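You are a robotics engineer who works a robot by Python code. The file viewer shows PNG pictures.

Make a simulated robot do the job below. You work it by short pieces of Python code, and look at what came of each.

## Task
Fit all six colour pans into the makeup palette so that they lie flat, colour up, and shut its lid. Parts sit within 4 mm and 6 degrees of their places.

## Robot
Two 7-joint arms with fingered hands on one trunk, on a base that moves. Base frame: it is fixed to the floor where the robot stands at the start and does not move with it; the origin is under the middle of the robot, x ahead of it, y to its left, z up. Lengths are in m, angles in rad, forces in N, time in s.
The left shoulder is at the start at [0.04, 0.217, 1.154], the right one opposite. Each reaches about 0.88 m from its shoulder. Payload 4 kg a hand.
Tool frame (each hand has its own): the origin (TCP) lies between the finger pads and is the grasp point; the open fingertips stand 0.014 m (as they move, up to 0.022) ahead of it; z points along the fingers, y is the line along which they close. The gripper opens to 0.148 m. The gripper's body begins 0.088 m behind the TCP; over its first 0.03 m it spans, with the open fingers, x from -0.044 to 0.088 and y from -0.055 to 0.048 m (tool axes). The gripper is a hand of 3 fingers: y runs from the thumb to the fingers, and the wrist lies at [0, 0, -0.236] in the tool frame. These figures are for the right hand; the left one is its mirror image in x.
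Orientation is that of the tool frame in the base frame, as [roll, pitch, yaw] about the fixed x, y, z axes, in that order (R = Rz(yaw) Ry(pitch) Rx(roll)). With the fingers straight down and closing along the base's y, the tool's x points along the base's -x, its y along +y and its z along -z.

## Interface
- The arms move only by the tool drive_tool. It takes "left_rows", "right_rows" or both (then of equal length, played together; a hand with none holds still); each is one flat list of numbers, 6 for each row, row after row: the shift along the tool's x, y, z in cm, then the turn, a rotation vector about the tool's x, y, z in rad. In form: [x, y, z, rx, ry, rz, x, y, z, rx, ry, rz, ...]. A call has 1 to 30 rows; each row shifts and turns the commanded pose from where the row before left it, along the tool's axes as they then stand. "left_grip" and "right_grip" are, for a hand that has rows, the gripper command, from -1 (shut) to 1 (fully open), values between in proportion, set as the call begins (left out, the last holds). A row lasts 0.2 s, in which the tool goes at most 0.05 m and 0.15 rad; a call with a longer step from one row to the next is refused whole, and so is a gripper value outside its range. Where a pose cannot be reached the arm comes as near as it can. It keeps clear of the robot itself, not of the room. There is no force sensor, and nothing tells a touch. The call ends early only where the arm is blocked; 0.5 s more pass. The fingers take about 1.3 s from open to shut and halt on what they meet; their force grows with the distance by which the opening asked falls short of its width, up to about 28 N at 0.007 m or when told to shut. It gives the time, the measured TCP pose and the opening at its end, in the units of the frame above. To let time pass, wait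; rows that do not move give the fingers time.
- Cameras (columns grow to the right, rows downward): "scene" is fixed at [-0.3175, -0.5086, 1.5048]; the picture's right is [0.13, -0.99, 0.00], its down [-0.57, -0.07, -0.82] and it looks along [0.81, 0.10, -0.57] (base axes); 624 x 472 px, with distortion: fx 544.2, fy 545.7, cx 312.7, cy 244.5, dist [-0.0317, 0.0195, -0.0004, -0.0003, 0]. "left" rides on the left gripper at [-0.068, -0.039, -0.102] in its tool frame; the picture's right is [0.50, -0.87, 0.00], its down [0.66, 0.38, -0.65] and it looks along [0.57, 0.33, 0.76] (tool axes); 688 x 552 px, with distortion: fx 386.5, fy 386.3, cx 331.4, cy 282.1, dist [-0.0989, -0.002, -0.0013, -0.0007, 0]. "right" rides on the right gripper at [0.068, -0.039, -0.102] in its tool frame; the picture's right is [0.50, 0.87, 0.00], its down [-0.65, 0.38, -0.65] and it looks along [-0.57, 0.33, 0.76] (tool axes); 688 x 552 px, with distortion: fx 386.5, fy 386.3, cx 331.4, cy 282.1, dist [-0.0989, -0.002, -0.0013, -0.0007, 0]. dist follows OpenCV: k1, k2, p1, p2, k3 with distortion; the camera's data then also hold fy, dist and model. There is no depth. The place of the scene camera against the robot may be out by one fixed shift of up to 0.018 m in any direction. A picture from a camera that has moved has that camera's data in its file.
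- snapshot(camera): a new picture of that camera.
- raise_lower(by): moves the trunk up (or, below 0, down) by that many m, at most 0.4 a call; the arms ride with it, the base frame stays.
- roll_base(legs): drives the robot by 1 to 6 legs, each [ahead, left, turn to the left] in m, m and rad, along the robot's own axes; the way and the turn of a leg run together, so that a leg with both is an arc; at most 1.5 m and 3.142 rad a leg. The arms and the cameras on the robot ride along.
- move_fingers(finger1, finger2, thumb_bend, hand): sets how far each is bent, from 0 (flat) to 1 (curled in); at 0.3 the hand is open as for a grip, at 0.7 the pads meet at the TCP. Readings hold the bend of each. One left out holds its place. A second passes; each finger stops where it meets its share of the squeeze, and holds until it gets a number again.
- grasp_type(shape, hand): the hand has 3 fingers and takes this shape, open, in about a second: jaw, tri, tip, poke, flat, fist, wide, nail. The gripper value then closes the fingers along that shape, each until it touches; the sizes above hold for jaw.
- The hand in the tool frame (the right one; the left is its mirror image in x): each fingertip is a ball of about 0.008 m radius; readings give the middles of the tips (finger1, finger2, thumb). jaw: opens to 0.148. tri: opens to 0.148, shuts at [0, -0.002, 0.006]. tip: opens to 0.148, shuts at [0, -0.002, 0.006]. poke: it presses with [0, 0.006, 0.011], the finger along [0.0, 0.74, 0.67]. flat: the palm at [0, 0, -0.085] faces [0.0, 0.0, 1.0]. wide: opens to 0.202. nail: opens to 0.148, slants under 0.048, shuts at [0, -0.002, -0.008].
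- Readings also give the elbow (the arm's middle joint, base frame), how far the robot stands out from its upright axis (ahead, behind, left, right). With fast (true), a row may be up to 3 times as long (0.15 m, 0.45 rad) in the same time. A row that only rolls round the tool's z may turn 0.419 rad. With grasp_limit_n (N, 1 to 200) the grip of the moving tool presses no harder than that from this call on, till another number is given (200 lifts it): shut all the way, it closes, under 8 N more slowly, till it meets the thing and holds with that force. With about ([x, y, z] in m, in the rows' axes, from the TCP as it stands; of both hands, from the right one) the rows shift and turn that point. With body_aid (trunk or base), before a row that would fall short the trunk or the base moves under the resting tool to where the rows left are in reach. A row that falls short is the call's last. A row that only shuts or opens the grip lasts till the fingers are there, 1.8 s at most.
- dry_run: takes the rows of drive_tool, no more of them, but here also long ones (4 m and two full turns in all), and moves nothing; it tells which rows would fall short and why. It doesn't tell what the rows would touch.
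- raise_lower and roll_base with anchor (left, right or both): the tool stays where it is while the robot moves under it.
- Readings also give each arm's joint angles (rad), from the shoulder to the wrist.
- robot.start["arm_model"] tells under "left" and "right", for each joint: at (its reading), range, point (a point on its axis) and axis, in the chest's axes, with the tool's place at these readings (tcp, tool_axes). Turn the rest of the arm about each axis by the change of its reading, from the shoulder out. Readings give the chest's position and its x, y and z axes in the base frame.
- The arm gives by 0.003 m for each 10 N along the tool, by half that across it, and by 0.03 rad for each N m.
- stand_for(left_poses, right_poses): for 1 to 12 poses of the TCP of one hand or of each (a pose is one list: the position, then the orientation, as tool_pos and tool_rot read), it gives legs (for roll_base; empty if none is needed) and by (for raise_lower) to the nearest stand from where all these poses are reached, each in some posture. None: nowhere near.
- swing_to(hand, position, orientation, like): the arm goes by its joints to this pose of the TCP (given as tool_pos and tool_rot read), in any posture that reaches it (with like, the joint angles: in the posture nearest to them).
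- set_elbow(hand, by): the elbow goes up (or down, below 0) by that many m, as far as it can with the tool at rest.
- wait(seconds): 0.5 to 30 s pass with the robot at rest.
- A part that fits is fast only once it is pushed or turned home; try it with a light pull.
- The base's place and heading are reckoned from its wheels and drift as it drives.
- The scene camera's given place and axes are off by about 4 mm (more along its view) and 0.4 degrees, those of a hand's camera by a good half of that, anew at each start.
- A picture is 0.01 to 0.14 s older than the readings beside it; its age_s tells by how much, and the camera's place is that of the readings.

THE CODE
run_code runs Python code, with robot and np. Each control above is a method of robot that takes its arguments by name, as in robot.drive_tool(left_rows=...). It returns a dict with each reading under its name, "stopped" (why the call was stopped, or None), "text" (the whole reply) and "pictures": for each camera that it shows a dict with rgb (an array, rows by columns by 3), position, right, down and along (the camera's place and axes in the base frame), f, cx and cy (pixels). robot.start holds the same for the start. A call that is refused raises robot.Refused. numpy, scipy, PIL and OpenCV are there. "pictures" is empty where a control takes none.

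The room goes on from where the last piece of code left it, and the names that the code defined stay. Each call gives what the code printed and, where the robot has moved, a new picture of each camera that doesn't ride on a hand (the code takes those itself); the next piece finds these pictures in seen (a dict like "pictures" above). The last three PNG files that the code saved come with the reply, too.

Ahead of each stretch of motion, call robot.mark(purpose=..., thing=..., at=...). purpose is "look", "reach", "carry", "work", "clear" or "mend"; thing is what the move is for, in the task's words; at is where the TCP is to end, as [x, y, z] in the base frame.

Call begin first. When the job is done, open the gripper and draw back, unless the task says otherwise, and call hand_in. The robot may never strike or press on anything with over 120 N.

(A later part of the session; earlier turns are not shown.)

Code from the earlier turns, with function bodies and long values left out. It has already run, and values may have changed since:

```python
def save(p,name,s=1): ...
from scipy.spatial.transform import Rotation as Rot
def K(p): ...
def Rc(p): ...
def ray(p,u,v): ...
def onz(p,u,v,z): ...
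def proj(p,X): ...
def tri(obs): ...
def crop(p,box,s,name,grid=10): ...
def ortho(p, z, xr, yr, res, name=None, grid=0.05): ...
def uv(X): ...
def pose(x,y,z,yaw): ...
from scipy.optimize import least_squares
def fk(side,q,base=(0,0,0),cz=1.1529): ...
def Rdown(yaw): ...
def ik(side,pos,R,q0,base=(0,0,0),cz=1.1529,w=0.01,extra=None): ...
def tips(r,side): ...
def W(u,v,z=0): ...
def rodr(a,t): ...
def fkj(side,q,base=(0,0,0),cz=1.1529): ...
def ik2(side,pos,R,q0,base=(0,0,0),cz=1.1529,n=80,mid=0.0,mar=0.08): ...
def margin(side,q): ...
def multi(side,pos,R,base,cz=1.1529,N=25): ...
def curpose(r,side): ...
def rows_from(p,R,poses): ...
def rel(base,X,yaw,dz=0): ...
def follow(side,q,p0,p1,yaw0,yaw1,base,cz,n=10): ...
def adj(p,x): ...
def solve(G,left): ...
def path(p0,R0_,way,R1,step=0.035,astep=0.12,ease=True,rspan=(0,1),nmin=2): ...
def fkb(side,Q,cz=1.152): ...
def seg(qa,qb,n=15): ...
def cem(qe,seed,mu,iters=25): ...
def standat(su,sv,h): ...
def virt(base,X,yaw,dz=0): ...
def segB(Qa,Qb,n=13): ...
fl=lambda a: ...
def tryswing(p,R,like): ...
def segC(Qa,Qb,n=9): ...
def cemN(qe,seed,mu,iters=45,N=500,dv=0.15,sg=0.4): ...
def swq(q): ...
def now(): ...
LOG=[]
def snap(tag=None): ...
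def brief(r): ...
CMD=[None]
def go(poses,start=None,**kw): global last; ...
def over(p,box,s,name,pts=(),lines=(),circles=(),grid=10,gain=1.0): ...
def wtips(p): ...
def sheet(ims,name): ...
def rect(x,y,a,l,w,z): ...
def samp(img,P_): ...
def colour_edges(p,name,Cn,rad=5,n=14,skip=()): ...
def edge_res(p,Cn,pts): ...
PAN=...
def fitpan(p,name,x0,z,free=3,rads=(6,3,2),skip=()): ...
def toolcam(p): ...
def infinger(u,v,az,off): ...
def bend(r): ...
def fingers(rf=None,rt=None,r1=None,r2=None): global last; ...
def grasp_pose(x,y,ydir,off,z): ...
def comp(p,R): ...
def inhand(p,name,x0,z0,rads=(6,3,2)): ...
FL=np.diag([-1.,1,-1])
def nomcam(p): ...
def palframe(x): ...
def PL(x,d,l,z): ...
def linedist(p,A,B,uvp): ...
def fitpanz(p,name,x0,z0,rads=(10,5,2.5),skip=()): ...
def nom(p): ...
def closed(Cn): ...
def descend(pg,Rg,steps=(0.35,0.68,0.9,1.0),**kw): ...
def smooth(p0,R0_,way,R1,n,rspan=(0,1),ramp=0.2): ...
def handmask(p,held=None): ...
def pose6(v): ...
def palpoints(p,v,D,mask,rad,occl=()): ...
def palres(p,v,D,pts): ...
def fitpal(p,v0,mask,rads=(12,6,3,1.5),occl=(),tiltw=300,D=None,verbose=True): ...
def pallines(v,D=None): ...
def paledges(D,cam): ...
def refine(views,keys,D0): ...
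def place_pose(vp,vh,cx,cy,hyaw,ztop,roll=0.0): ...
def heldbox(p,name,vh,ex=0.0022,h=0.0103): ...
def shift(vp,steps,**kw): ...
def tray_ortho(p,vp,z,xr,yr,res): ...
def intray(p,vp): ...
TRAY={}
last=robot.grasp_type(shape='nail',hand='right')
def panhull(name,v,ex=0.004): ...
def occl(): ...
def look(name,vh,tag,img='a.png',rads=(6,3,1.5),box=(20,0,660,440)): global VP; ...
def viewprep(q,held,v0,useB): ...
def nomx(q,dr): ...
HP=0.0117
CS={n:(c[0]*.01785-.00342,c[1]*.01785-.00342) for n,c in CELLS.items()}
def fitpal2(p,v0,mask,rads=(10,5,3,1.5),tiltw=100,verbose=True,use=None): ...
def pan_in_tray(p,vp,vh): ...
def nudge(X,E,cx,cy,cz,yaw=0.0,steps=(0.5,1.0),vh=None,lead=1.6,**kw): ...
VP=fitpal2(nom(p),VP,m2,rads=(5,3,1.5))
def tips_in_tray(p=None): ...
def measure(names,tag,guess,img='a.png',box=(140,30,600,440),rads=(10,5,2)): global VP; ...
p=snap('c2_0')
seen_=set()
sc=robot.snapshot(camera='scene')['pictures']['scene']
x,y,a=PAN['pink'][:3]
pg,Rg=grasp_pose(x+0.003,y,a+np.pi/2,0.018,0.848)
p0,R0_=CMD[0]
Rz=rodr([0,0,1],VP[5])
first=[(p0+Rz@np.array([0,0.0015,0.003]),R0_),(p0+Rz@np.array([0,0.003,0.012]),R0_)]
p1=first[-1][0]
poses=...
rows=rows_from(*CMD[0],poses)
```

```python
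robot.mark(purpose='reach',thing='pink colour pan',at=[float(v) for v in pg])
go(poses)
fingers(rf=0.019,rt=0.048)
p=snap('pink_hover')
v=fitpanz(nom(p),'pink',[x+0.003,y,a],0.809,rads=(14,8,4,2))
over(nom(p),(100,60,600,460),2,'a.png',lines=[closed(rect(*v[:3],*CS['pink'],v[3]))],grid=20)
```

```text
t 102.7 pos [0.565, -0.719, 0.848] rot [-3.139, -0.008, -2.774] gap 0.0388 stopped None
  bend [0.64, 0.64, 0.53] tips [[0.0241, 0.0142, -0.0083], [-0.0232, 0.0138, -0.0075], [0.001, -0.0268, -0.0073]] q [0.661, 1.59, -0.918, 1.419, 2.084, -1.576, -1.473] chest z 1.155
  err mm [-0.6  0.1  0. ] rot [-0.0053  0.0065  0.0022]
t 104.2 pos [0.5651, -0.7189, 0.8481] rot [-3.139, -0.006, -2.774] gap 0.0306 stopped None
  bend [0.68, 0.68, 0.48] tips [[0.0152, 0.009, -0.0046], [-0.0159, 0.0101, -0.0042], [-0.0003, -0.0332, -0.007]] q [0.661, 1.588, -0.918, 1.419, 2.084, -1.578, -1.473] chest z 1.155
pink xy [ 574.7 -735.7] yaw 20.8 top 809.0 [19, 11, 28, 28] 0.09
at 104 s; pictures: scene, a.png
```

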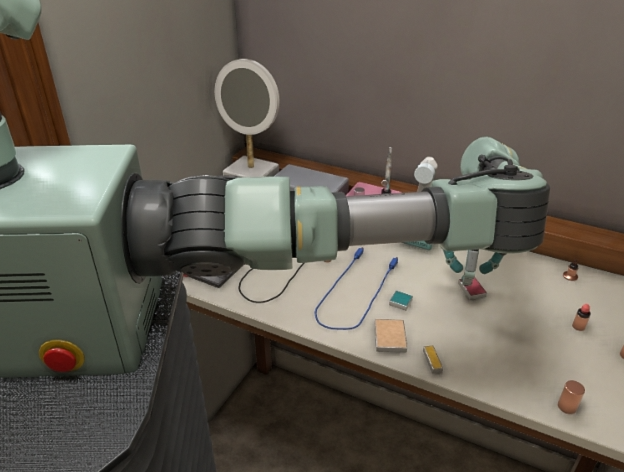

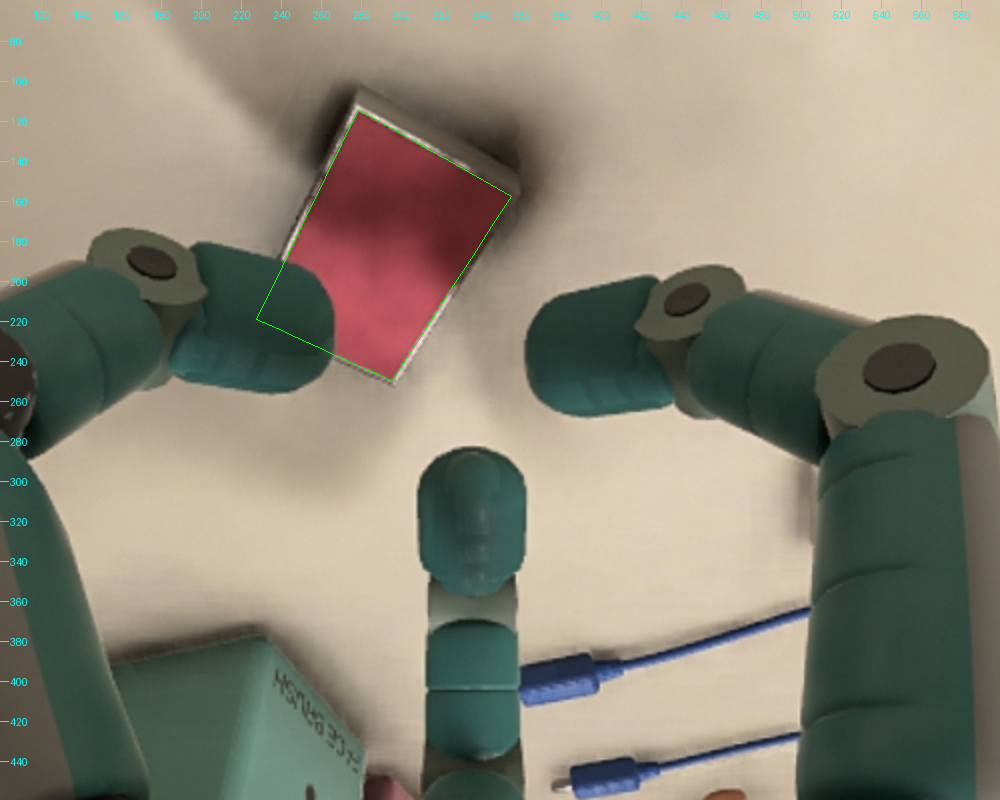

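```python
print(last['text'])
r=robot.snapshot(camera='right');print(r['text']);print(r.keys())
```

```text
clock: 104.2
left_tool_pos: [0.3387, 0.2481, 0.6908]
left_tool_rot: [3.138, -0.002, -2.269]
left_finger_gap: 0.1479
left_shape: jaw
left_bend: [0.3, 0.3, 0.3]
left_fingertips: [[-0.0717, 0.041, 0.0062], [0.0713, 0.0413, 0.0061], [-0.0001, -0.0819, 0.0059]]
left_joint angles: [0.988, 1.225, -1.824, 2.246, -2.655, 1.319, -0.017]
left_elbow: [0.1976, 0.4456, 1.0695]
right_tool_pos: [0.5651, -0.7189, 0.8481]
right_tool_rot: [-3.139, -0.006, -2.774]
right_finger_gap: 0.0306
right_shape: fingers
right_bend: [0.68, 0.68, 0.48]
right_fingertips: [[0.0152, 0.009, -0.0046], [-0.0159, 0.0101, -0.0042], [-0.0003, -0.0332, -0.007]]
right_joint angles: [0.661, 1.588, -0.918, 1.419, 2.084, -1.578, -1.473]
right_elbow: [0.2947, -0.6856, 1.1534]
trunk travel left (down, up): [-0.325, 0.181]
robot x, y, heading: [0.1308, -0.1214, 0.171]
stands out: [0.385, 0.276, 0.619, 0.739]
chest position: [0.1344, -0.1245, 1.155]
chest axes: [[0.9856, 0.1691, -0.0025], [-0.1691, 0.9856, 0.0009], [0.0026, -0.0004, 1.0]]
taken
dict_keys(['stopped', 'text', 'taken', 'pictures'])
at 104 s; pictures: none, as the robot has not moved
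```

```python
PAN['pink'][:3]=list(v[:3])
pg,Rg=grasp_pose(v[0],v[1],v[2]+np.pi/2,0.018,0.834)
robot.mark(purpose='reach',thing='pink colour pan',at=[float(pg[0]),float(pg[1]),0.8165])
descend(pg,Rg,steps=(0.4,0.8,1.0))
p=snap('pink_hover2')
t,R=p['tool'];H=(R@FL).T@(np.r_[v[:2],v[3]]-t);print(H)
vh=inhand(p,'pink',[H[0],H[1],0],H[2],rads=(10,5,2))
over(nom(p),(100,60,600,460),2,'a.png',lines=heldbox(p,'pink',vh),grid=20)
```

```text
t 105.5 pos [0.5686, -0.7189, 0.8333] rot [-3.137, -0.001, -2.772] gap 0.0263 stopped None
  bend [0.71, 0.71, 0.48] tips [[0.0098, 0.0061, -0.0002], [-0.0104, 0.0062, -0.0006], [-0.0003, -0.0338, -0.0045]] q [0.644, 1.569, -0.93, 1.396, 2.063, -1.529, -1.501] chest z 1.155
  err mm [-0.2  0.1 -0.6] rot [-0.0092  0.004   0.0087]
[-0.00039337 -0.01771516 -0.02441668]
pink in hand [ -0.2  -17.49 -24.1 ] [-0.71  0.51 -0.26] 87 0.06
at 105 s; pictures: scene, a.png
```

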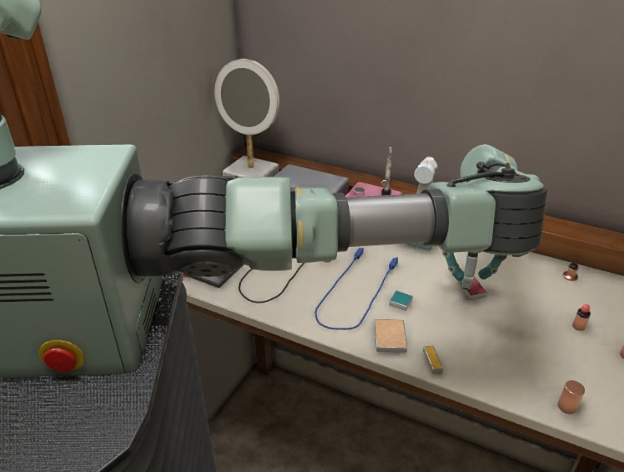

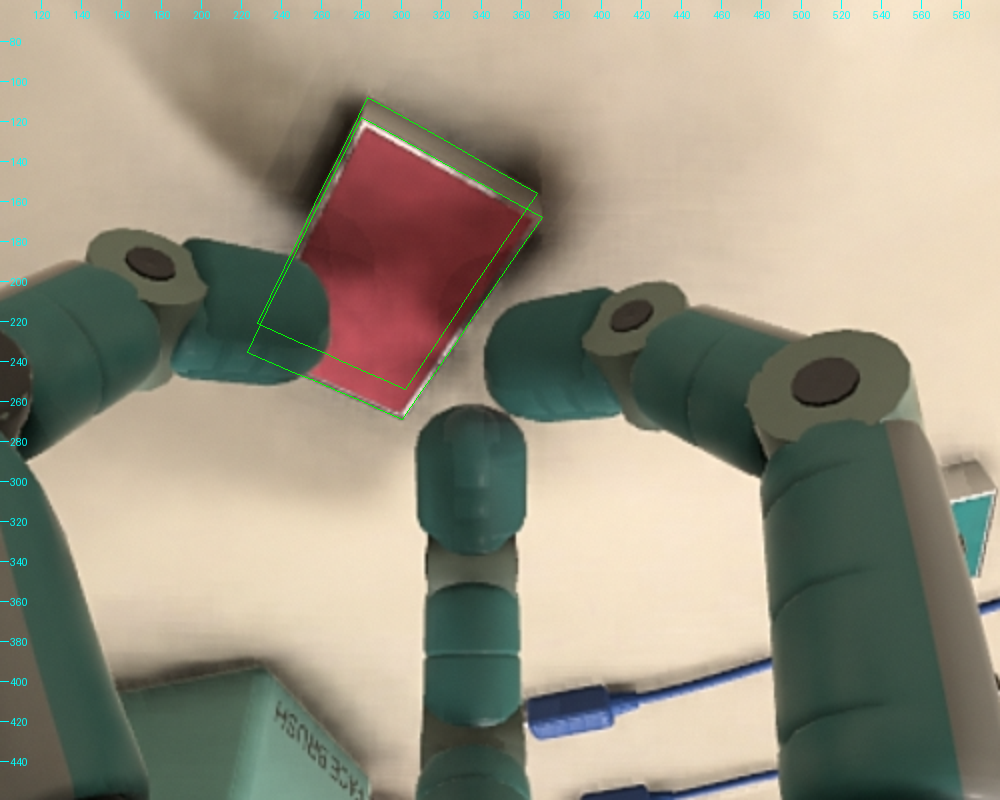

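```python
last=robot.wait(seconds=1.5);brief(last)
```

```text
t 107.0 pos [0.5686, -0.7191, 0.8335] rot [-3.137, -0.001, -2.772] gap 0.0429 stopped None
  bend [0.64, 0.64, 0.49] tips [[0.016, 0.0097, 0.0057], [-0.0167, 0.0096, 0.005], [0.0008, -0.0459, 0.0049]] q [0.644, 1.571, -0.93, 1.398, 2.063, -1.529, -1.501] chest z 1.155
at 107 s; pictures: scene
```

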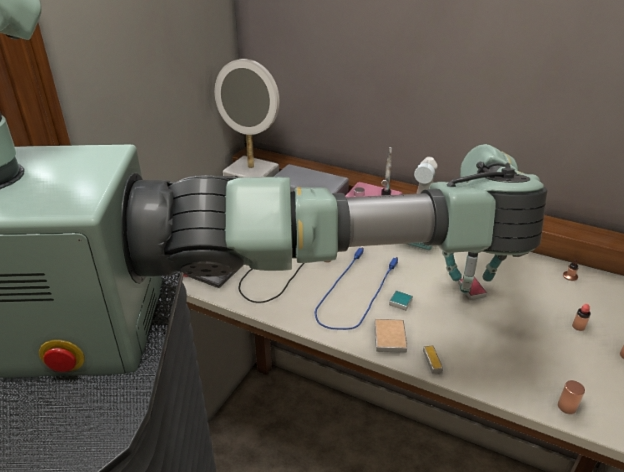

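```python
p=snap('pink_hover3');vh=inhand(p,'pink',vh,None,rads=(6,3,2))
pc,Rcm=CMD[0];RH=Rcm@FL
d=RH@(vh[:3]-np.array([0,-0.018,-0.0073]));print(d)
poses=[(pc+d*np.array([min(1,s*1.8)]*2+[s]),Rcm) for s in (0.35,0.68,0.9,1.0)]
go(poses,grasp_limit_n=10)
p=snap('pink_down');vh=inhand(p,'pink',[0,-0.018,0],-0.0073,rads=(8,4,2))
over(nom(p),(100,60,600,460),2,'a.png',lines=heldbox(p,'pink',vh),grid=20)
```

```text
pink in hand [  0.05 -17.21 -24.66] [-0.36  0.4  -0.25] 110 0.08
[-0.00015373  0.00083543 -0.01735788]
t 108.3 pos [0.5673, -0.7184, 0.8171] rot [-3.137, -0.001, -2.772] gap 0.0455 stopped None
  bend [0.64, 0.64, 0.47] tips [[0.016, 0.0097, 0.0057], [-0.0167, 0.0096, 0.005], [-0.0002, -0.0484, 0.0061]] q [0.62, 1.553, -0.948, 1.388, 2.039, -1.475, -1.52] chest z 1.155
  err mm [-1.3 -0.2  0.6] rot [-0.0092  0.004   0.0087]
pink in hand [  0.22 -18.79  -7.56] [ 0.03  0.2  -0.22] 112 0.04
at 108 s; pictures: scene, a.png
```

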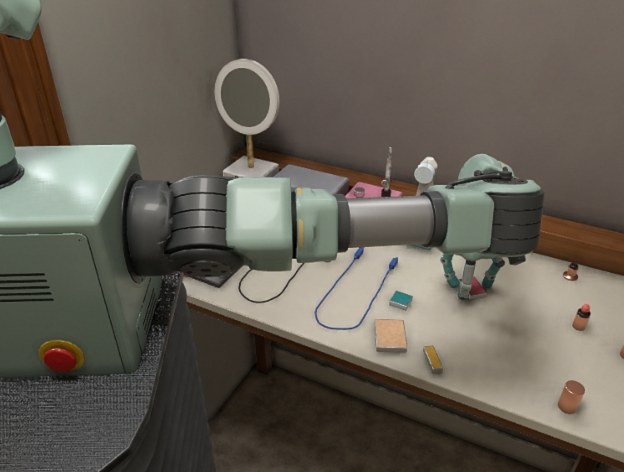

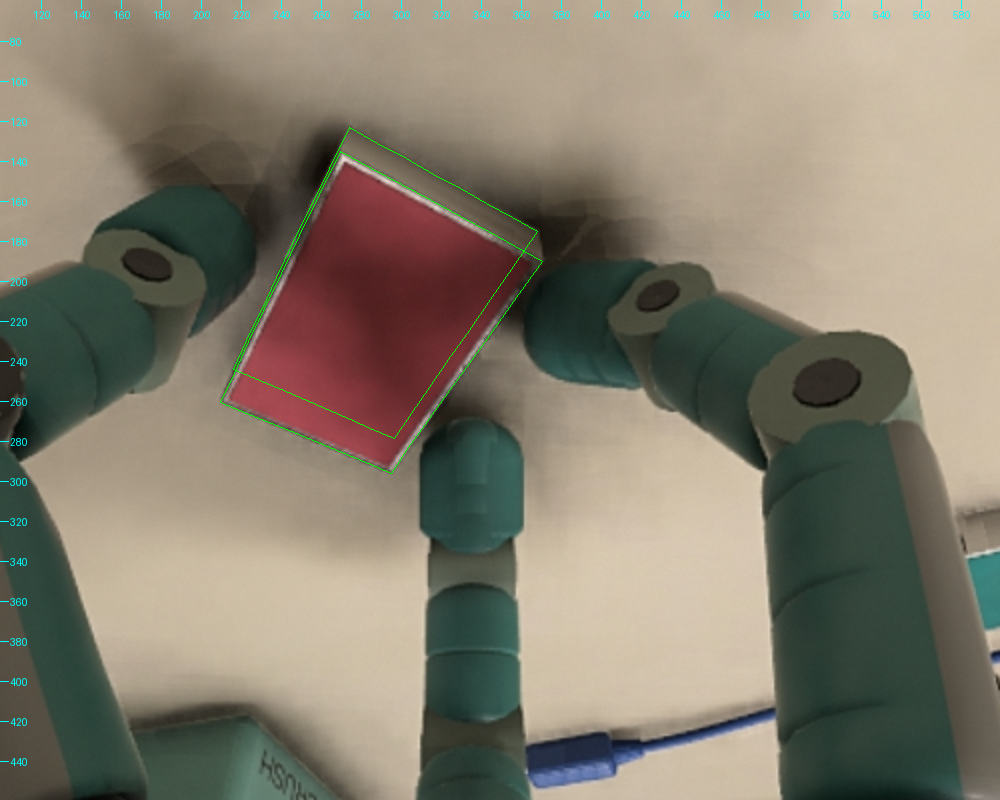

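```python
fingers(rt=0.030)
p=snap('pink_grip');vh=inhand(p,'pink',[0,-0.013,0],-0.0075,rads=(12,6,3,2))
over(nom(p),(100,60,600,460),2,'a.png',lines=heldbox(p,'pink',vh),grid=20)
```

```text
t 109.7 pos [0.567, -0.7183, 0.8174] rot [-3.133, 0.001, -2.773] gap 0.0349 stopped None
  bend [0.63, 0.63, 0.57] tips [[0.0178, 0.0111, 0.0067], [-0.0174, 0.0102, 0.0072], [0.0, -0.0359, 0.0083]] q [0.621, 1.555, -0.946, 1.386, 2.039, -1.477, -1.52] chest z 1.155
pink in hand [  0.38 -12.36  -8.93] [0.13 0.02 0.12] 112 0.09
at 110 s; pictures: scene, a.png
```

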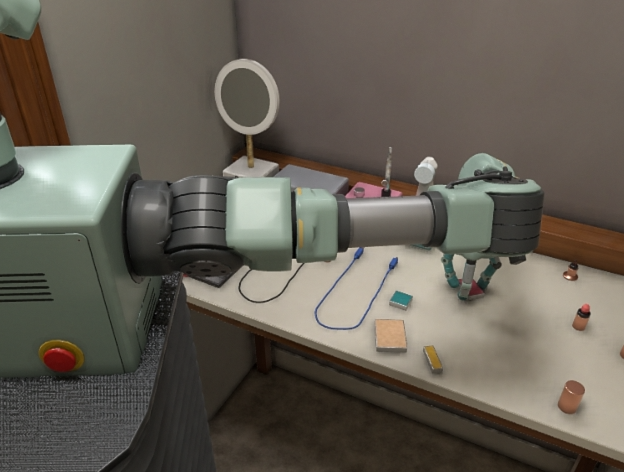

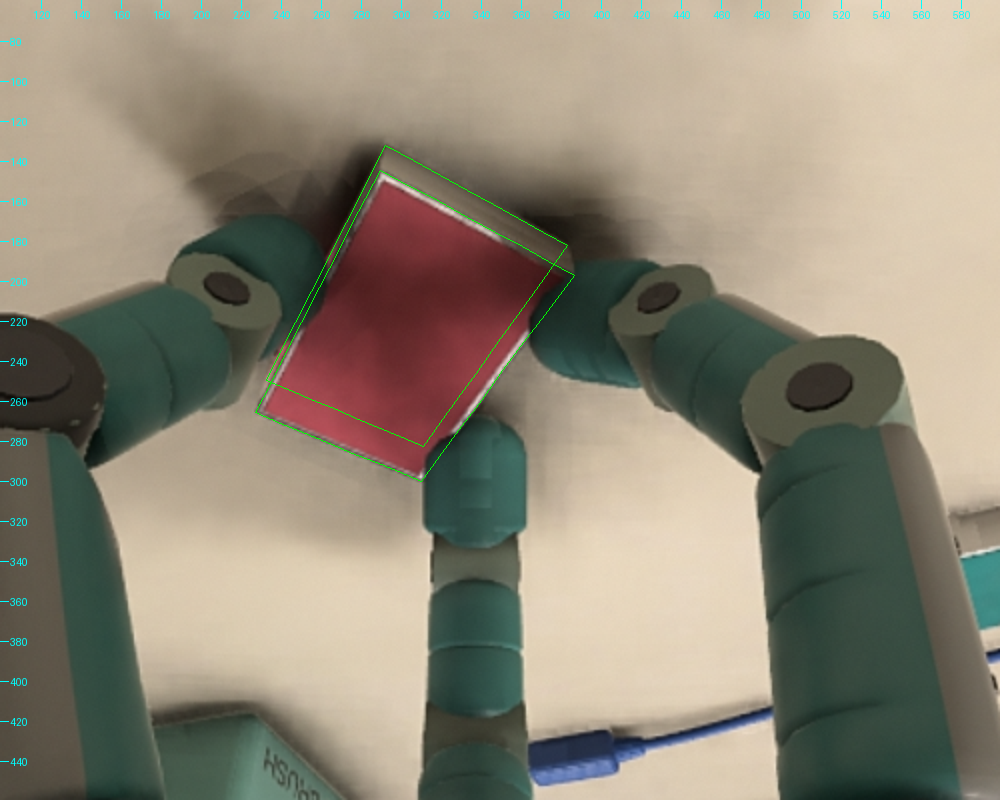

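```python
robot.mark(purpose='carry',thing='pink colour pan',at=[0.6,-0.205,0.83])
pc,Rcm=CMD[0]
go([(pc+np.array([0,0,z]),Rcm) for z in (0.003,0.008,0.016,0.024,0.028)])
p=snap('pink_lift');vh=inhand(p,'pink',vh,None,rads=(10,5,2))
over(nom(p),(100,60,600,460),2,'a.png',lines=heldbox(p,'pink',vh),grid=20)
```

```text
t 111.2 pos [0.5675, -0.7176, 0.8442] rot [-3.135, 0.0, -2.775] gap 0.0344 stopped None
  bend [0.63, 0.63, 0.57] tips [[0.0176, 0.013, 0.0054], [-0.0157, 0.0115, 0.0065], [-0.0005, -0.0341, 0.0074]] q [0.649, 1.583, -0.913, 1.412, 2.077, -1.559, -1.482] chest z 1.155
  err mm [-1.1  0.6 -0.3] rot [-0.0107  0.0023  0.0057]
pink in hand [  0.36 -10.34  -8.41] [ 0.22  0.52 -0.03] 111 0.14
at 111 s; pictures: scene, a.png
```

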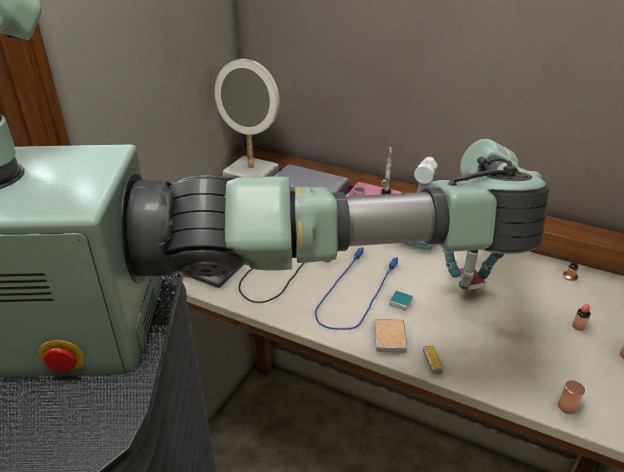

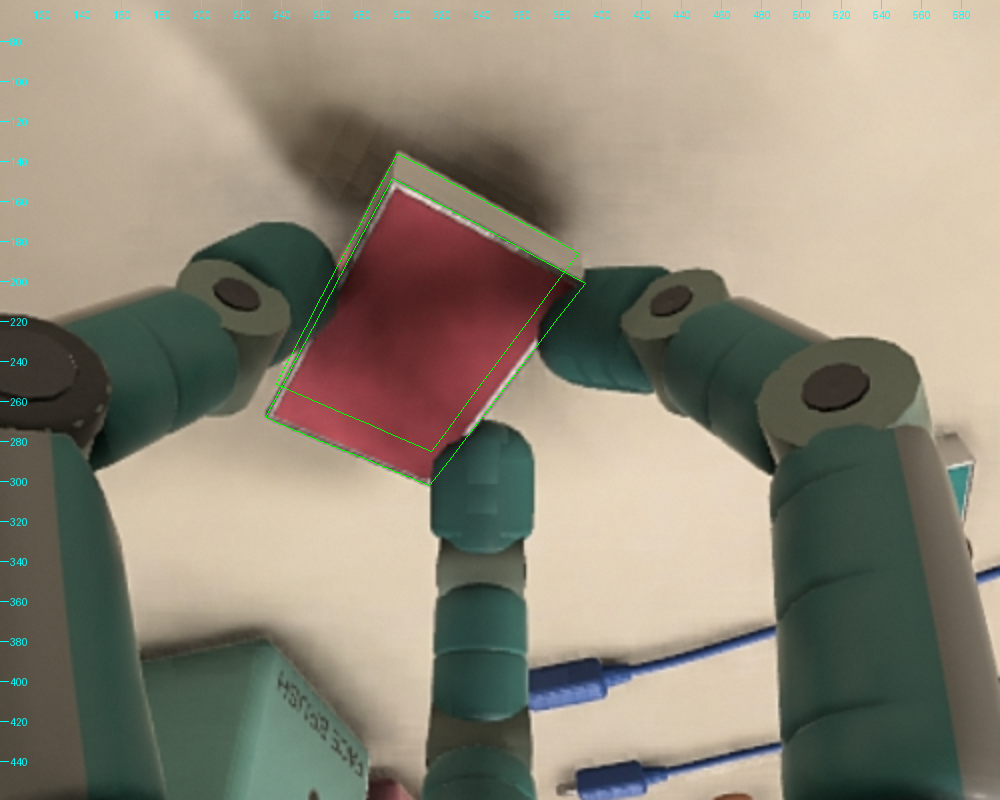

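```python
pg,Rg=place_pose(VP,vh,0.008,-0.018,np.pi/2,0.033,roll=np.radians(-8))
p0,R0_=CMD[0]
poses=smooth(p0,R0_,[W(0.70,-0.42,0.856),W(0.60,-0.25,0.858),W(0.60,-0.08,0.858),pg+[0,0,0.008],pg],Rg,26,rspan=(0.05,0.9))
print(np.array([np.r_[uv(q)] for q,_ in poses]).round(3))
rows=rows_from(*CMD[0],poses);print(np.abs(np.linalg.norm(np.array(rows).reshape(-1,6)[:,:3],axis=1)).max())
print(robot.dry_run(right_rows=rows)['text'])
```

```text
[[ 0.773 -0.483  0.845]
 [ 0.766 -0.477  0.846]
 [ 0.756 -0.468  0.848]
 [ 0.741 -0.455  0.85 ]
 [ 0.723 -0.438  0.852]
 [ 0.706 -0.419  0.854]
 [ 0.691 -0.399  0.855]
 [ 0.676 -0.377  0.856]
 [ 0.662 -0.356  0.857]
 [ 0.65  -0.334  0.857]
 [ 0.637 -0.311  0.857]
 [ 0.626 -0.288  0.857]
 [ 0.617 -0.264  0.858]
 [ 0.61  -0.24   0.858]
 [ 0.604 -0.214  0.858]
 [ 0.601 -0.188  0.858]
 [ 0.6   -0.164  0.858]
 [ 0.6   -0.138  0.858]
 [ 0.601 -0.112  0.858]
 [ 0.603 -0.087  0.857]
 [ 0.606 -0.061  0.856]
 [ 0.61  -0.037  0.854]
 [ 0.614 -0.018  0.852]
 [ 0.617 -0.005  0.85 ]
 [ 0.619  0.004  0.847]
 [ 0.62   0.005  0.842]]
2.597800177889438
every row is in reach
right fingertips at the last pose, as now bent (base frame): [[0.565, -0.217, 0.832], [0.577, -0.186, 0.831], [0.614, -0.217, 0.837]]
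at 111 s; pictures: scene
```

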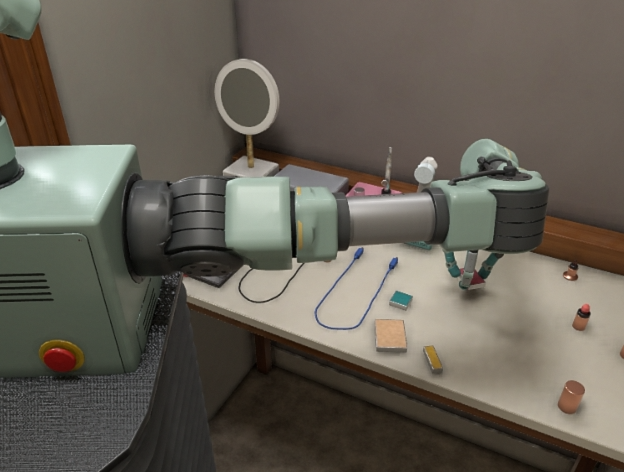

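```python
go(poses)
p=snap('pink_over');vh=inhand(p,'pink',vh,None,rads=(10,5,2))
over(nom(p),(0,0,688,552),2,'a.png',lines=pallines(VP)+heldbox(p,'pink',vh),grid=20,gain=1.3)
```

```text
t 117.8 pos [0.5803, -0.2049, 0.8411] rot [-3.002, -0.007, -1.937] gap 0.0346 stopped None
  bend [0.63, 0.63, 0.57] tips [[0.0176, 0.013, 0.0054], [-0.0157, 0.0115, 0.0065], [-0.0005, -0.0341, 0.0074]] q [1.073, 0.607, -1.203, 2.121, 2.028, -2.405, -0.335] chest z 1.1531
  err mm [-5.  -1.5 -1.4] rot [-0.0065  0.0025 -0.0002]
pink in hand [  0.33 -10.37  -8.42] [ 0.93  0.66 -0.09] 107 0.14
at 118 s; pictures: scene, a.png
```

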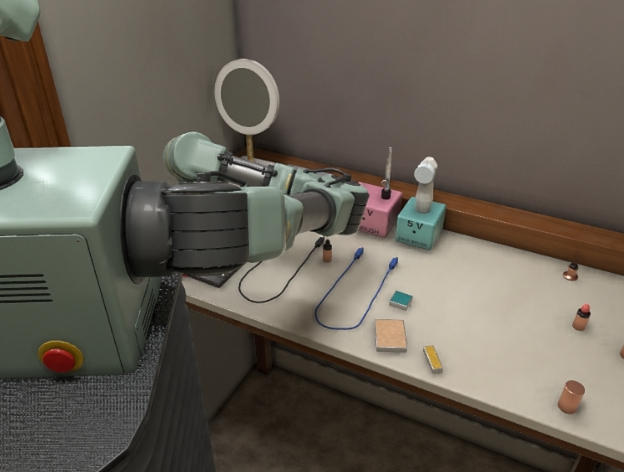

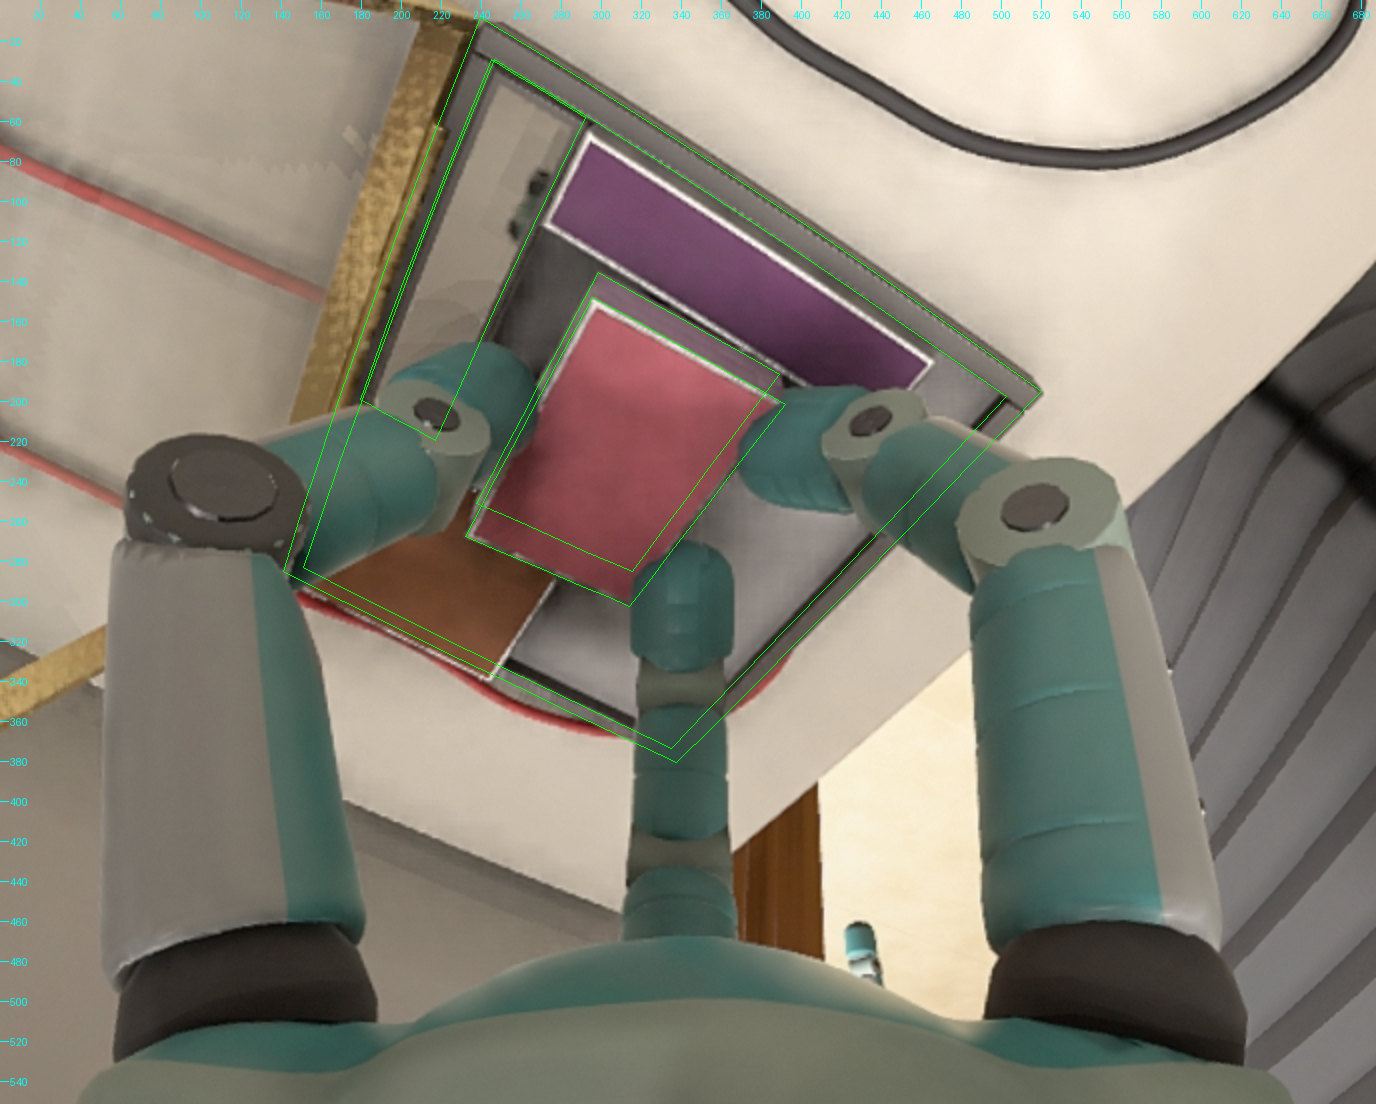

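```python
m=handmask(p,('pink',vh))
VP=fitpal2(nom(p),VP,m,rads=(8,4,2,1.5));X,E=pan_in_tray(p,VP,vh)
o,R=pose6(VP)
def traylines(VP):
    o,R=pose6(VP)
    return [(closed(rect(*w[:3],CS[n][0]+.0022,CS[n][1]+.0022,HP))@R.T+o,'yellow') for n,w in TRAY.items()]
over(nom(p),(130,0,540,400),3,'a.png',lines=pallines(VP)+traylines(VP),grid=20,gain=1.3)
print(tips_in_tray())
```

```text
palette [ 594.2 -187.3  802.5] [  0.04   0.13 -20.95] {'blockt': (7, 0.47), 'frontf': (19, -0.07), 'fronto': (17, -0.11), 'frontt': (18, 0.05), 'leftf': (15, 0.5), 'lefto': (2, -0.22), 'leftt': (15, -0.15), 'righto': (54, -0.17)} {'brown': (42, 0.19), 'purple': (66, 0.37)}
held pan in tray [  4.7 -21.1  31.7] [-7.2   1.09 89.78]
[[-18.9 -39.   31.6]
 [-17.3  -5.7  30.4]
 [ 28.  -20.9  36.1]]
at 118 s; pictures: a.png
```

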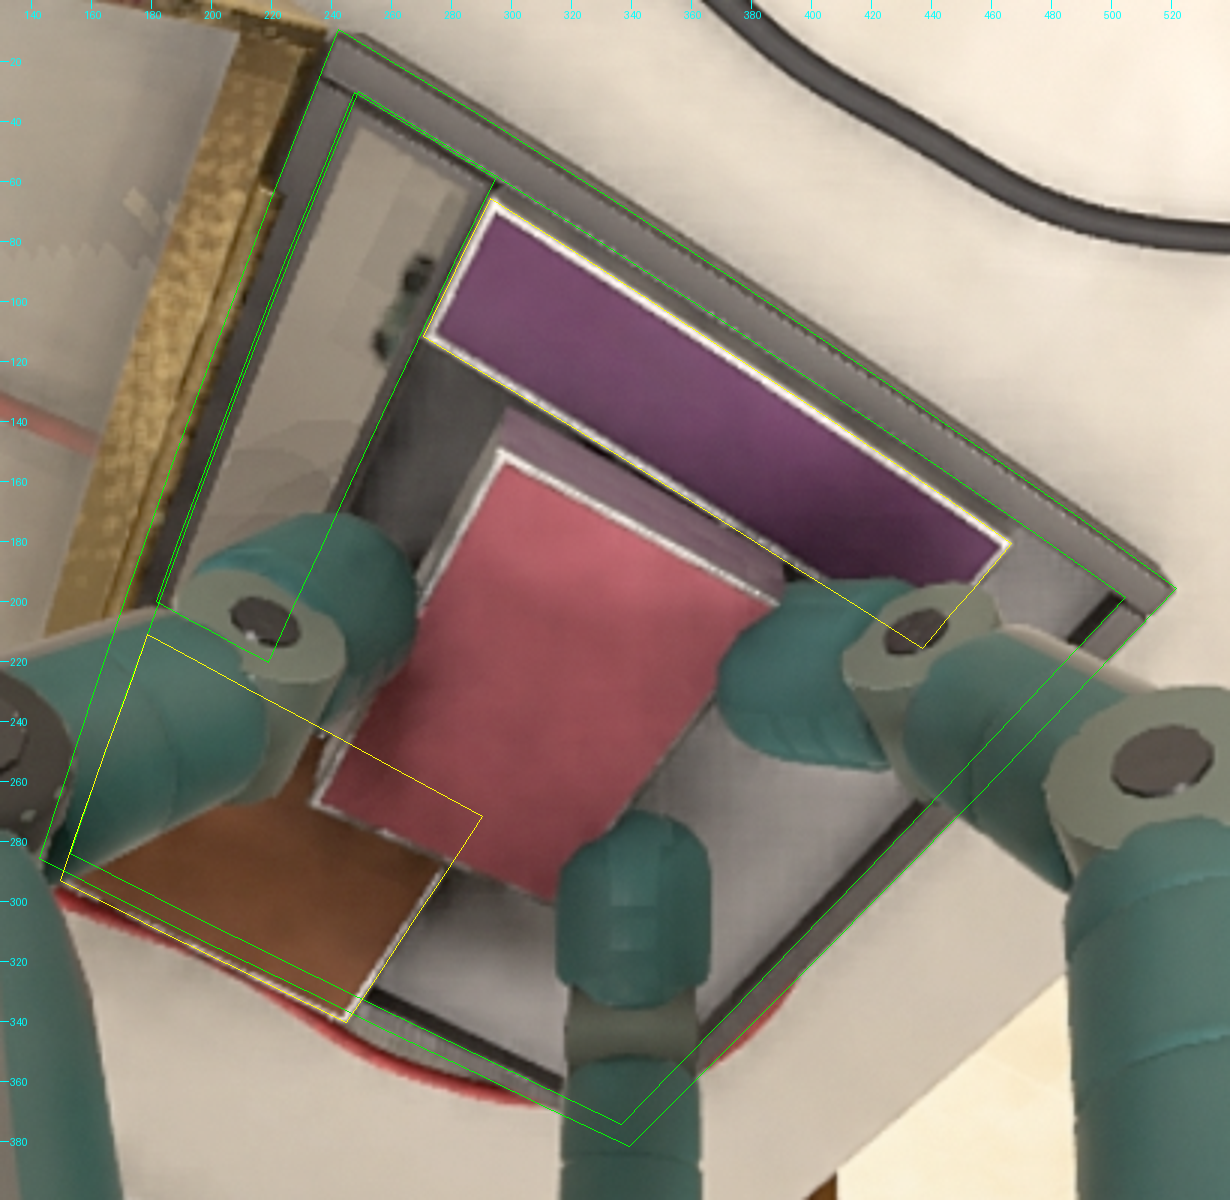

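```python
nudge(X,E,10.5,-17.7,26.5,yaw=0.0,steps=(0.4,0.8,1.0),vh=vh)
p,vh,X,E=look('pink',vh,'pink_low',box=(130,0,540,400));print(tips_in_tray())
```

```text
t 118.7 pos [0.5867, -0.2035, 0.8342] rot [-3.004, -0.008, -1.927] gap 0.0346 stopped None
  bend [0.63, 0.63, 0.57] tips [[0.0176, 0.013, 0.0054], [-0.0157, 0.0115, 0.0065], [-0.0005, -0.0341, 0.0074]] q [1.044, 0.592, -1.171, 2.089, 2.019, -2.431, -0.361] chest z 1.1527
  err mm [-5.2 -1.1 -3. ] rot [-0.0068  0.0047  0.006 ]
pink in hand [  0.31 -10.38  -8.39] [ 0.94  0.75 -0.07] 107 0.11
palette [ 594.  -187.6  801.2] [  0.04   0.09 -20.8 ] {'blockf': (4, 0.49), 'blockt': (6, 0.48), 'frontf': (23, -0.04), 'fronto': (18, -0.16), 'frontt': (24, 0.04), 'leftf': (11, 0.58), 'lefto': (4, -0.16), 'leftt': (12, -0.05), 'righto': (54, -0.19)} {'brown': (45, 0.18), 'purple': (72, 0.41)}
held pan in tray [ 10.2 -17.1  26.2] [-7.04  1.23 90.22]
[[-13.2 -35.2  26.1]
 [-11.8  -1.9  24.9]
 [ 33.6 -16.7  30.5]]
at 119 s; pictures: scene, a.png
```

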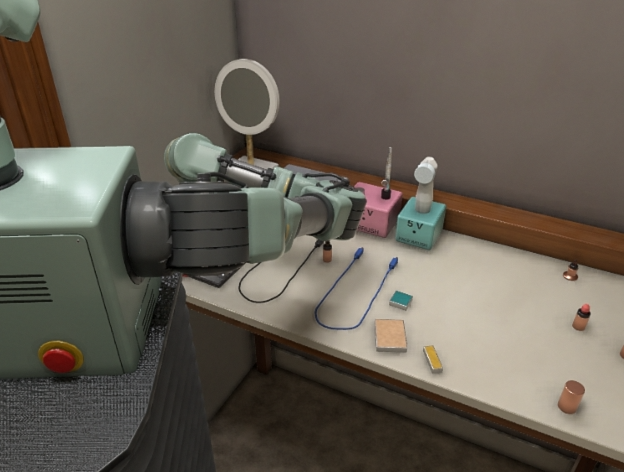

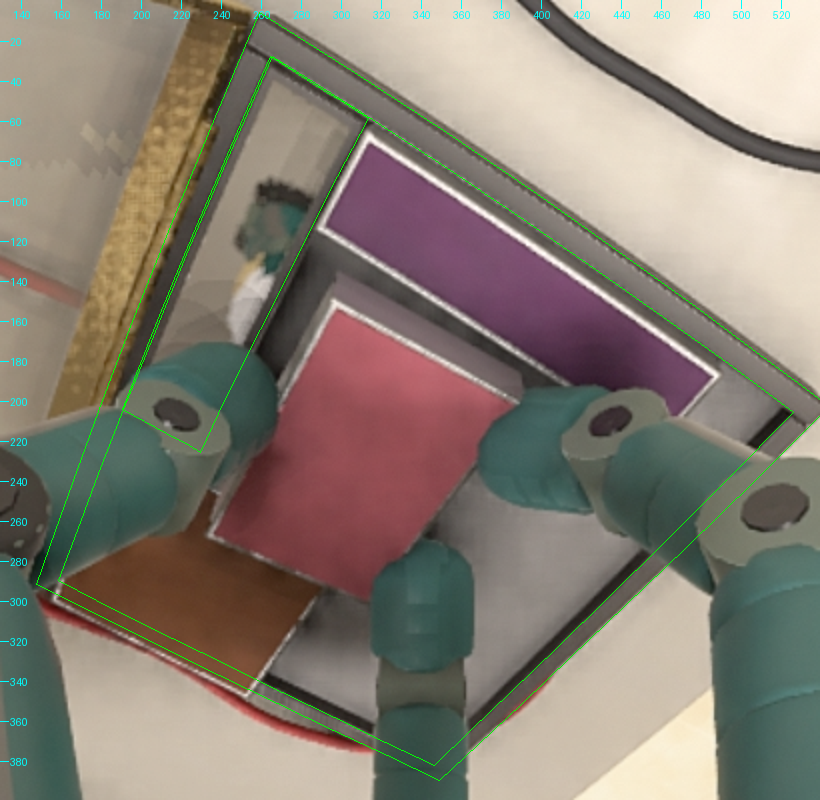

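```python
nudge(X,E,11.0,-17.8,15.2,yaw=0.0,steps=(0.25,0.55,0.85,1.0),vh=vh,lead=3)
p,vh,X,E=look('pink',vh,'pink_in',box=(130,0,560,420));print(tips_in_tray())
```

```text
t 119.8 pos [0.5887, -0.2037, 0.8248] rot [-3.004, -0.009, -1.929] gap 0.0345 stopped None
  bend [0.63, 0.63, 0.57] tips [[0.0166, 0.0122, 0.0062], [-0.0157, 0.0115, 0.0065], [-0.0005, -0.0341, 0.0074]] q [1.011, 0.586, -1.161, 2.073, 1.979, -2.423, -0.391] chest z 1.1527
  err mm [-3.7 -0.4 -1.4] rot [-0.0077  0.0051  0.0078]
pink in hand [  0.35 -10.44  -8.33] [ 0.84  0.92 -0.26] 108 0.13
palette [ 594.8 -187.7  802.4] [  0.16   0.04 -20.85] {'blockf': (4, 0.2), 'blockt': (6, 0.42), 'frontf': (23, 0.0), 'fronto': (18, -0.13), 'frontt': (24, 0.04), 'leftf': (12, 0.34), 'leftt': (13, -0.36), 'righto': (54, -0.19)} {'brown': (48, 0.12), 'purple': (54, 0.91)}
held pan in tray [ 11.5 -16.8  15.6] [-7.1   1.55 89.93]
[[-11.1 -33.8  14.8]
 [-10.5  -1.5  14.2]
 [ 34.8 -16.4  19.8]]
at 120 s; pictures: scene, a.png
```

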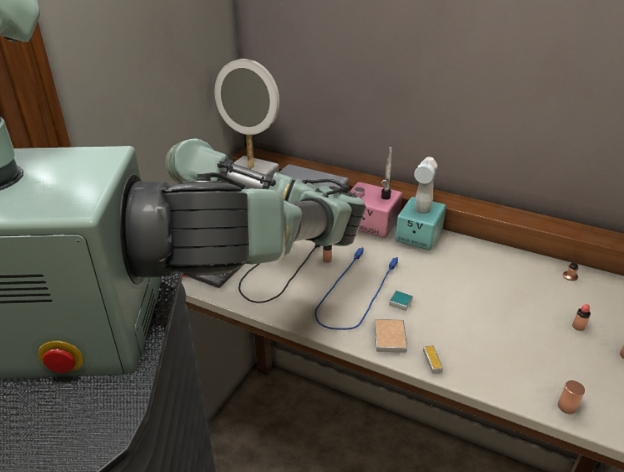

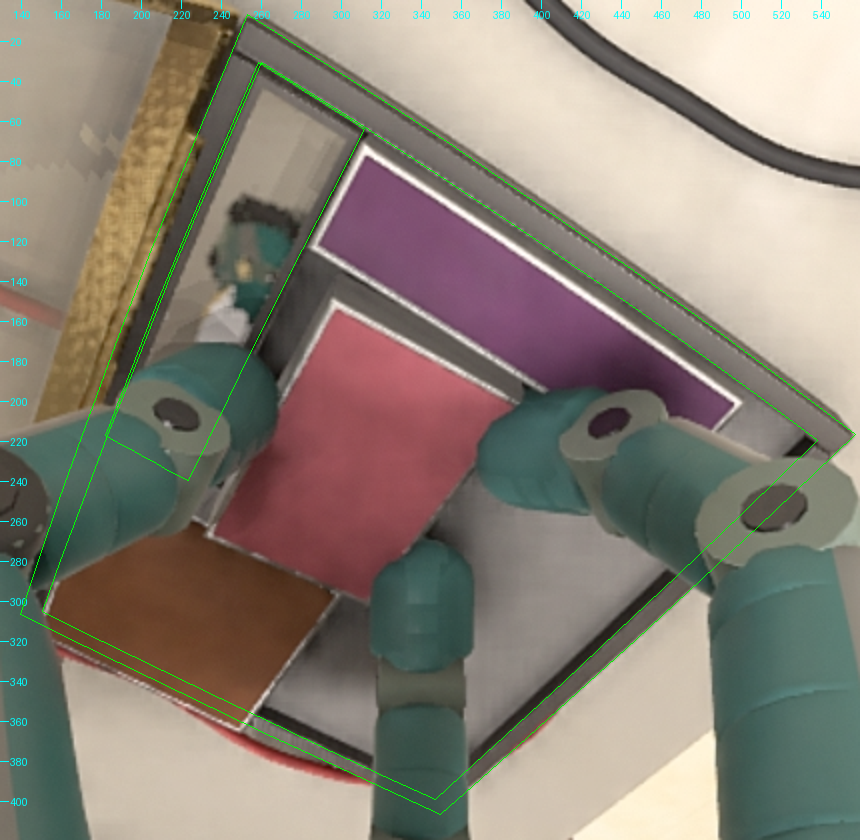

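```python
robot.mark(purpose='clear',thing='pink colour pan',at=[float(c) for c in now()[0]])
fingers(rt=0.044)
p=measure(['pink'],'pink_rel',{'pink':[0.016,-0.017,np.pi/2]},box=(130,0,560,420));print(tips_in_tray())
```

```text
t 121.2 pos [0.5882, -0.2033, 0.8222] rot [-3.004, -0.008, -1.927] gap 0.0388 stopped None
  bend [0.66, 0.67, 0.51] tips [[0.0165, 0.0059, 0.0051], [-0.0138, 0.0043, 0.0045], [0.0002, -0.0463, 0.007]] q [1.007, 0.586, -1.159, 2.073, 1.976, -2.423, -0.393] chest z 1.1527
palette [ 594.9 -187.3  800.9] [  0.22  -0.08 -20.77] {'blockf': (1, 2.28), 'frontf': (33, 0.02), 'fronto': (29, -0.19), 'frontt': (33, 0.02), 'leftf': (3, 0.27), 'lefto': (1, 0.13), 'leftt': (4, -0.29), 'righto': (54, -0.15)} {'brown': (62, 0.18), 'purple': (43, 0.64)}
pink xy [ 18.8 -17.5] yaw 89.66 top 14.1 [27, 28, 28, 28] 0.26
   flat fit [ 18.75 -16.52] 89.26 0.98
[[ -5.6 -33.9  15.7]
 [ -4.3  -3.6  16.2]
 [ 46.3 -17.2  20.7]]
at 121 s; pictures: scene, a.png
```

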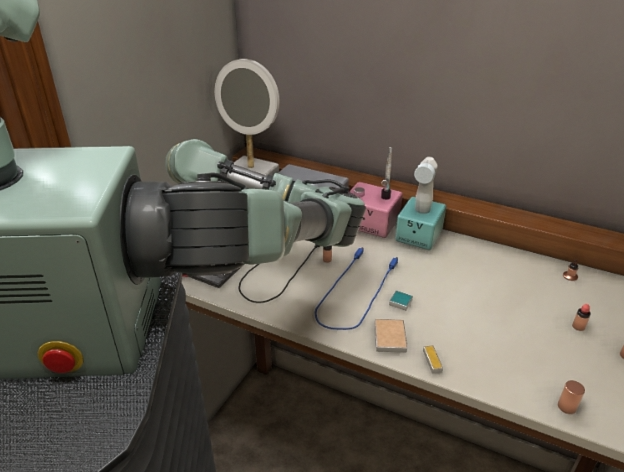

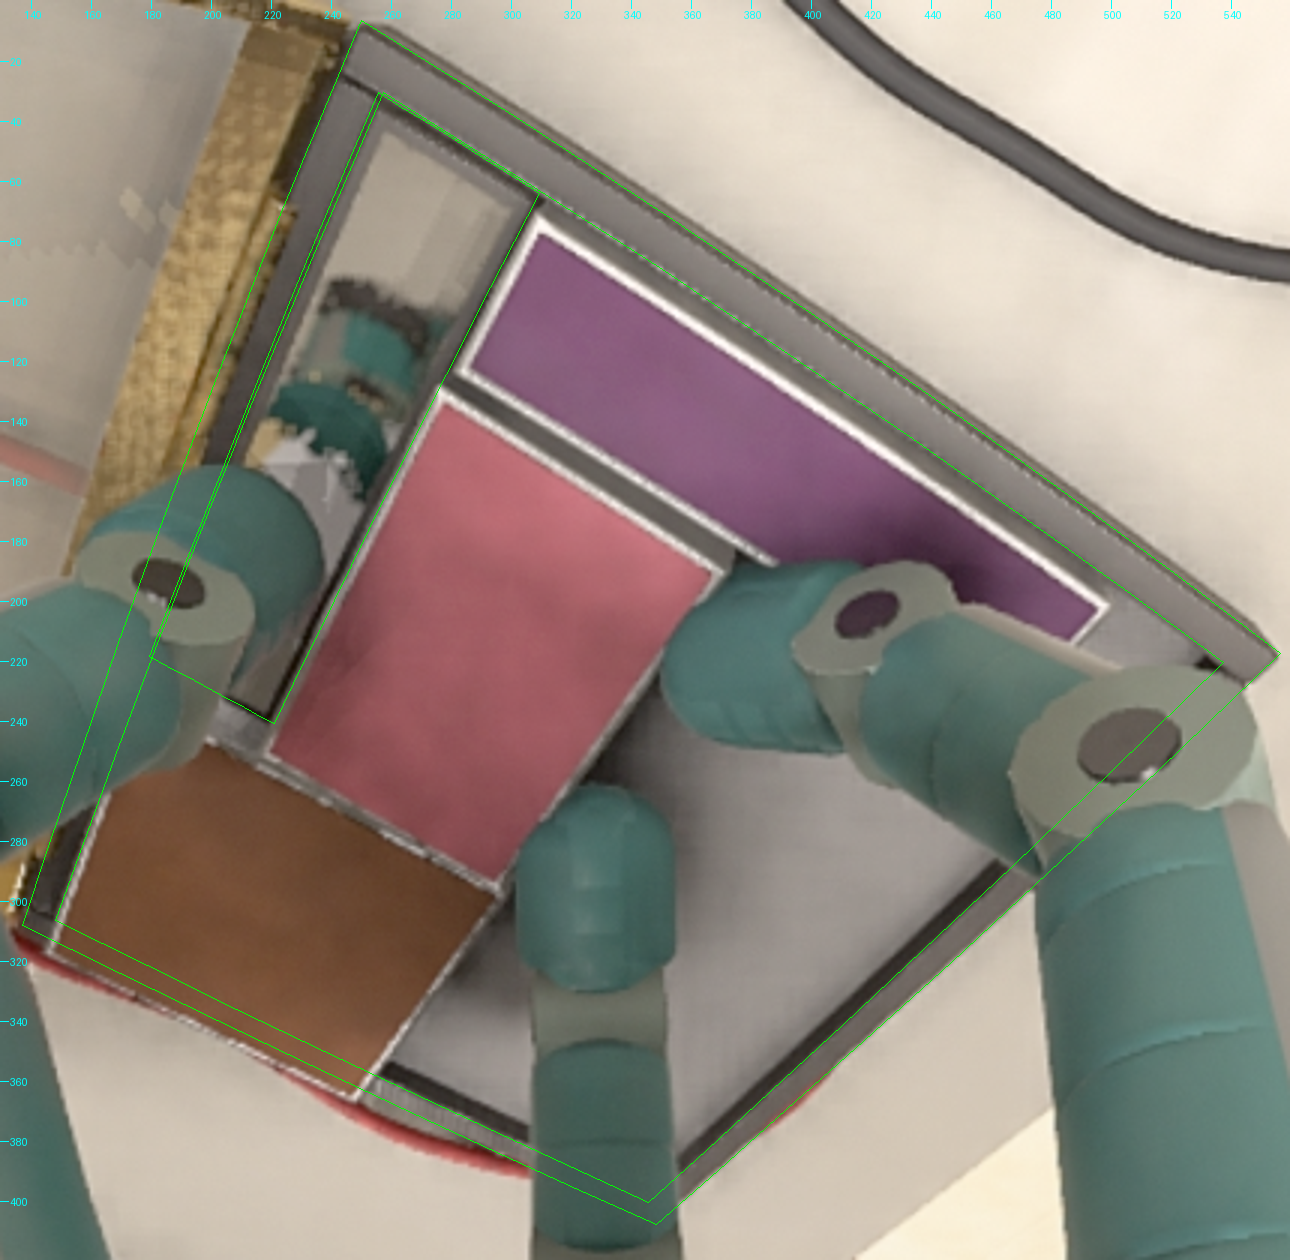

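```python
def full(p,name,w,rads=(5,3,2),verbose=True):
    q=intray(nom(p),VP);v=np.array([w[0],w[1],w[3] if len(w)>3 else HP,0,0,w[2]])
    def cor(v): return rect(0,0,v[5],*CS[name],0)@Rot.from_euler('xy',v[3:5]).as_matrix().T+v[:3]
    for rad in rads:
        pts=colour_edges(q,name,cor(v),rad)
        r=least_squares(lambda v:np.r_[edge_res(q,cor(v),pts),v[3:5]*2],v,loss='soft_l1',f_scale=0.15,x_scale=[1e-3]*3+[.02]*3);v=r.x
    if verbose:print(name,'in tray',(v[:3]*1000).round(2),'tilt x,y / yaw',np.degrees(v[3:]).round(2),[sum(k==j for k,_ in pts) for j in range(4)],np.median(np.abs(r.fun)).round(2),'corner z',(cor(v)[:,2]*1000).round(1))
    return v
for n in TRAY: full(p,n,TRAY[n])
```

```text
brown in tray [26.18 36.4  11.77] tilt x,y / yaw [-0.93  0.18 -0.06] [23, 21, 24, 27] 0.11 corner z [12.3 12.1 11.3 11.4]
purple in tray [  0.32 -54.02  12.63] tilt x,y / yaw [ 1.29 -0.35 -0.05] [28, 17, 16, 5] 0.09 corner z [12.3 12.7 13.  12.6]
pink in tray [ 18.95 -17.59  14.1 ] tilt x,y / yaw [-0.48  3.06 89.9 ] [28, 28, 28, 28] 0.07 corner z [13.5 13.  14.8 15.2]
at 121 s; pictures: none, as the robot has not moved
```

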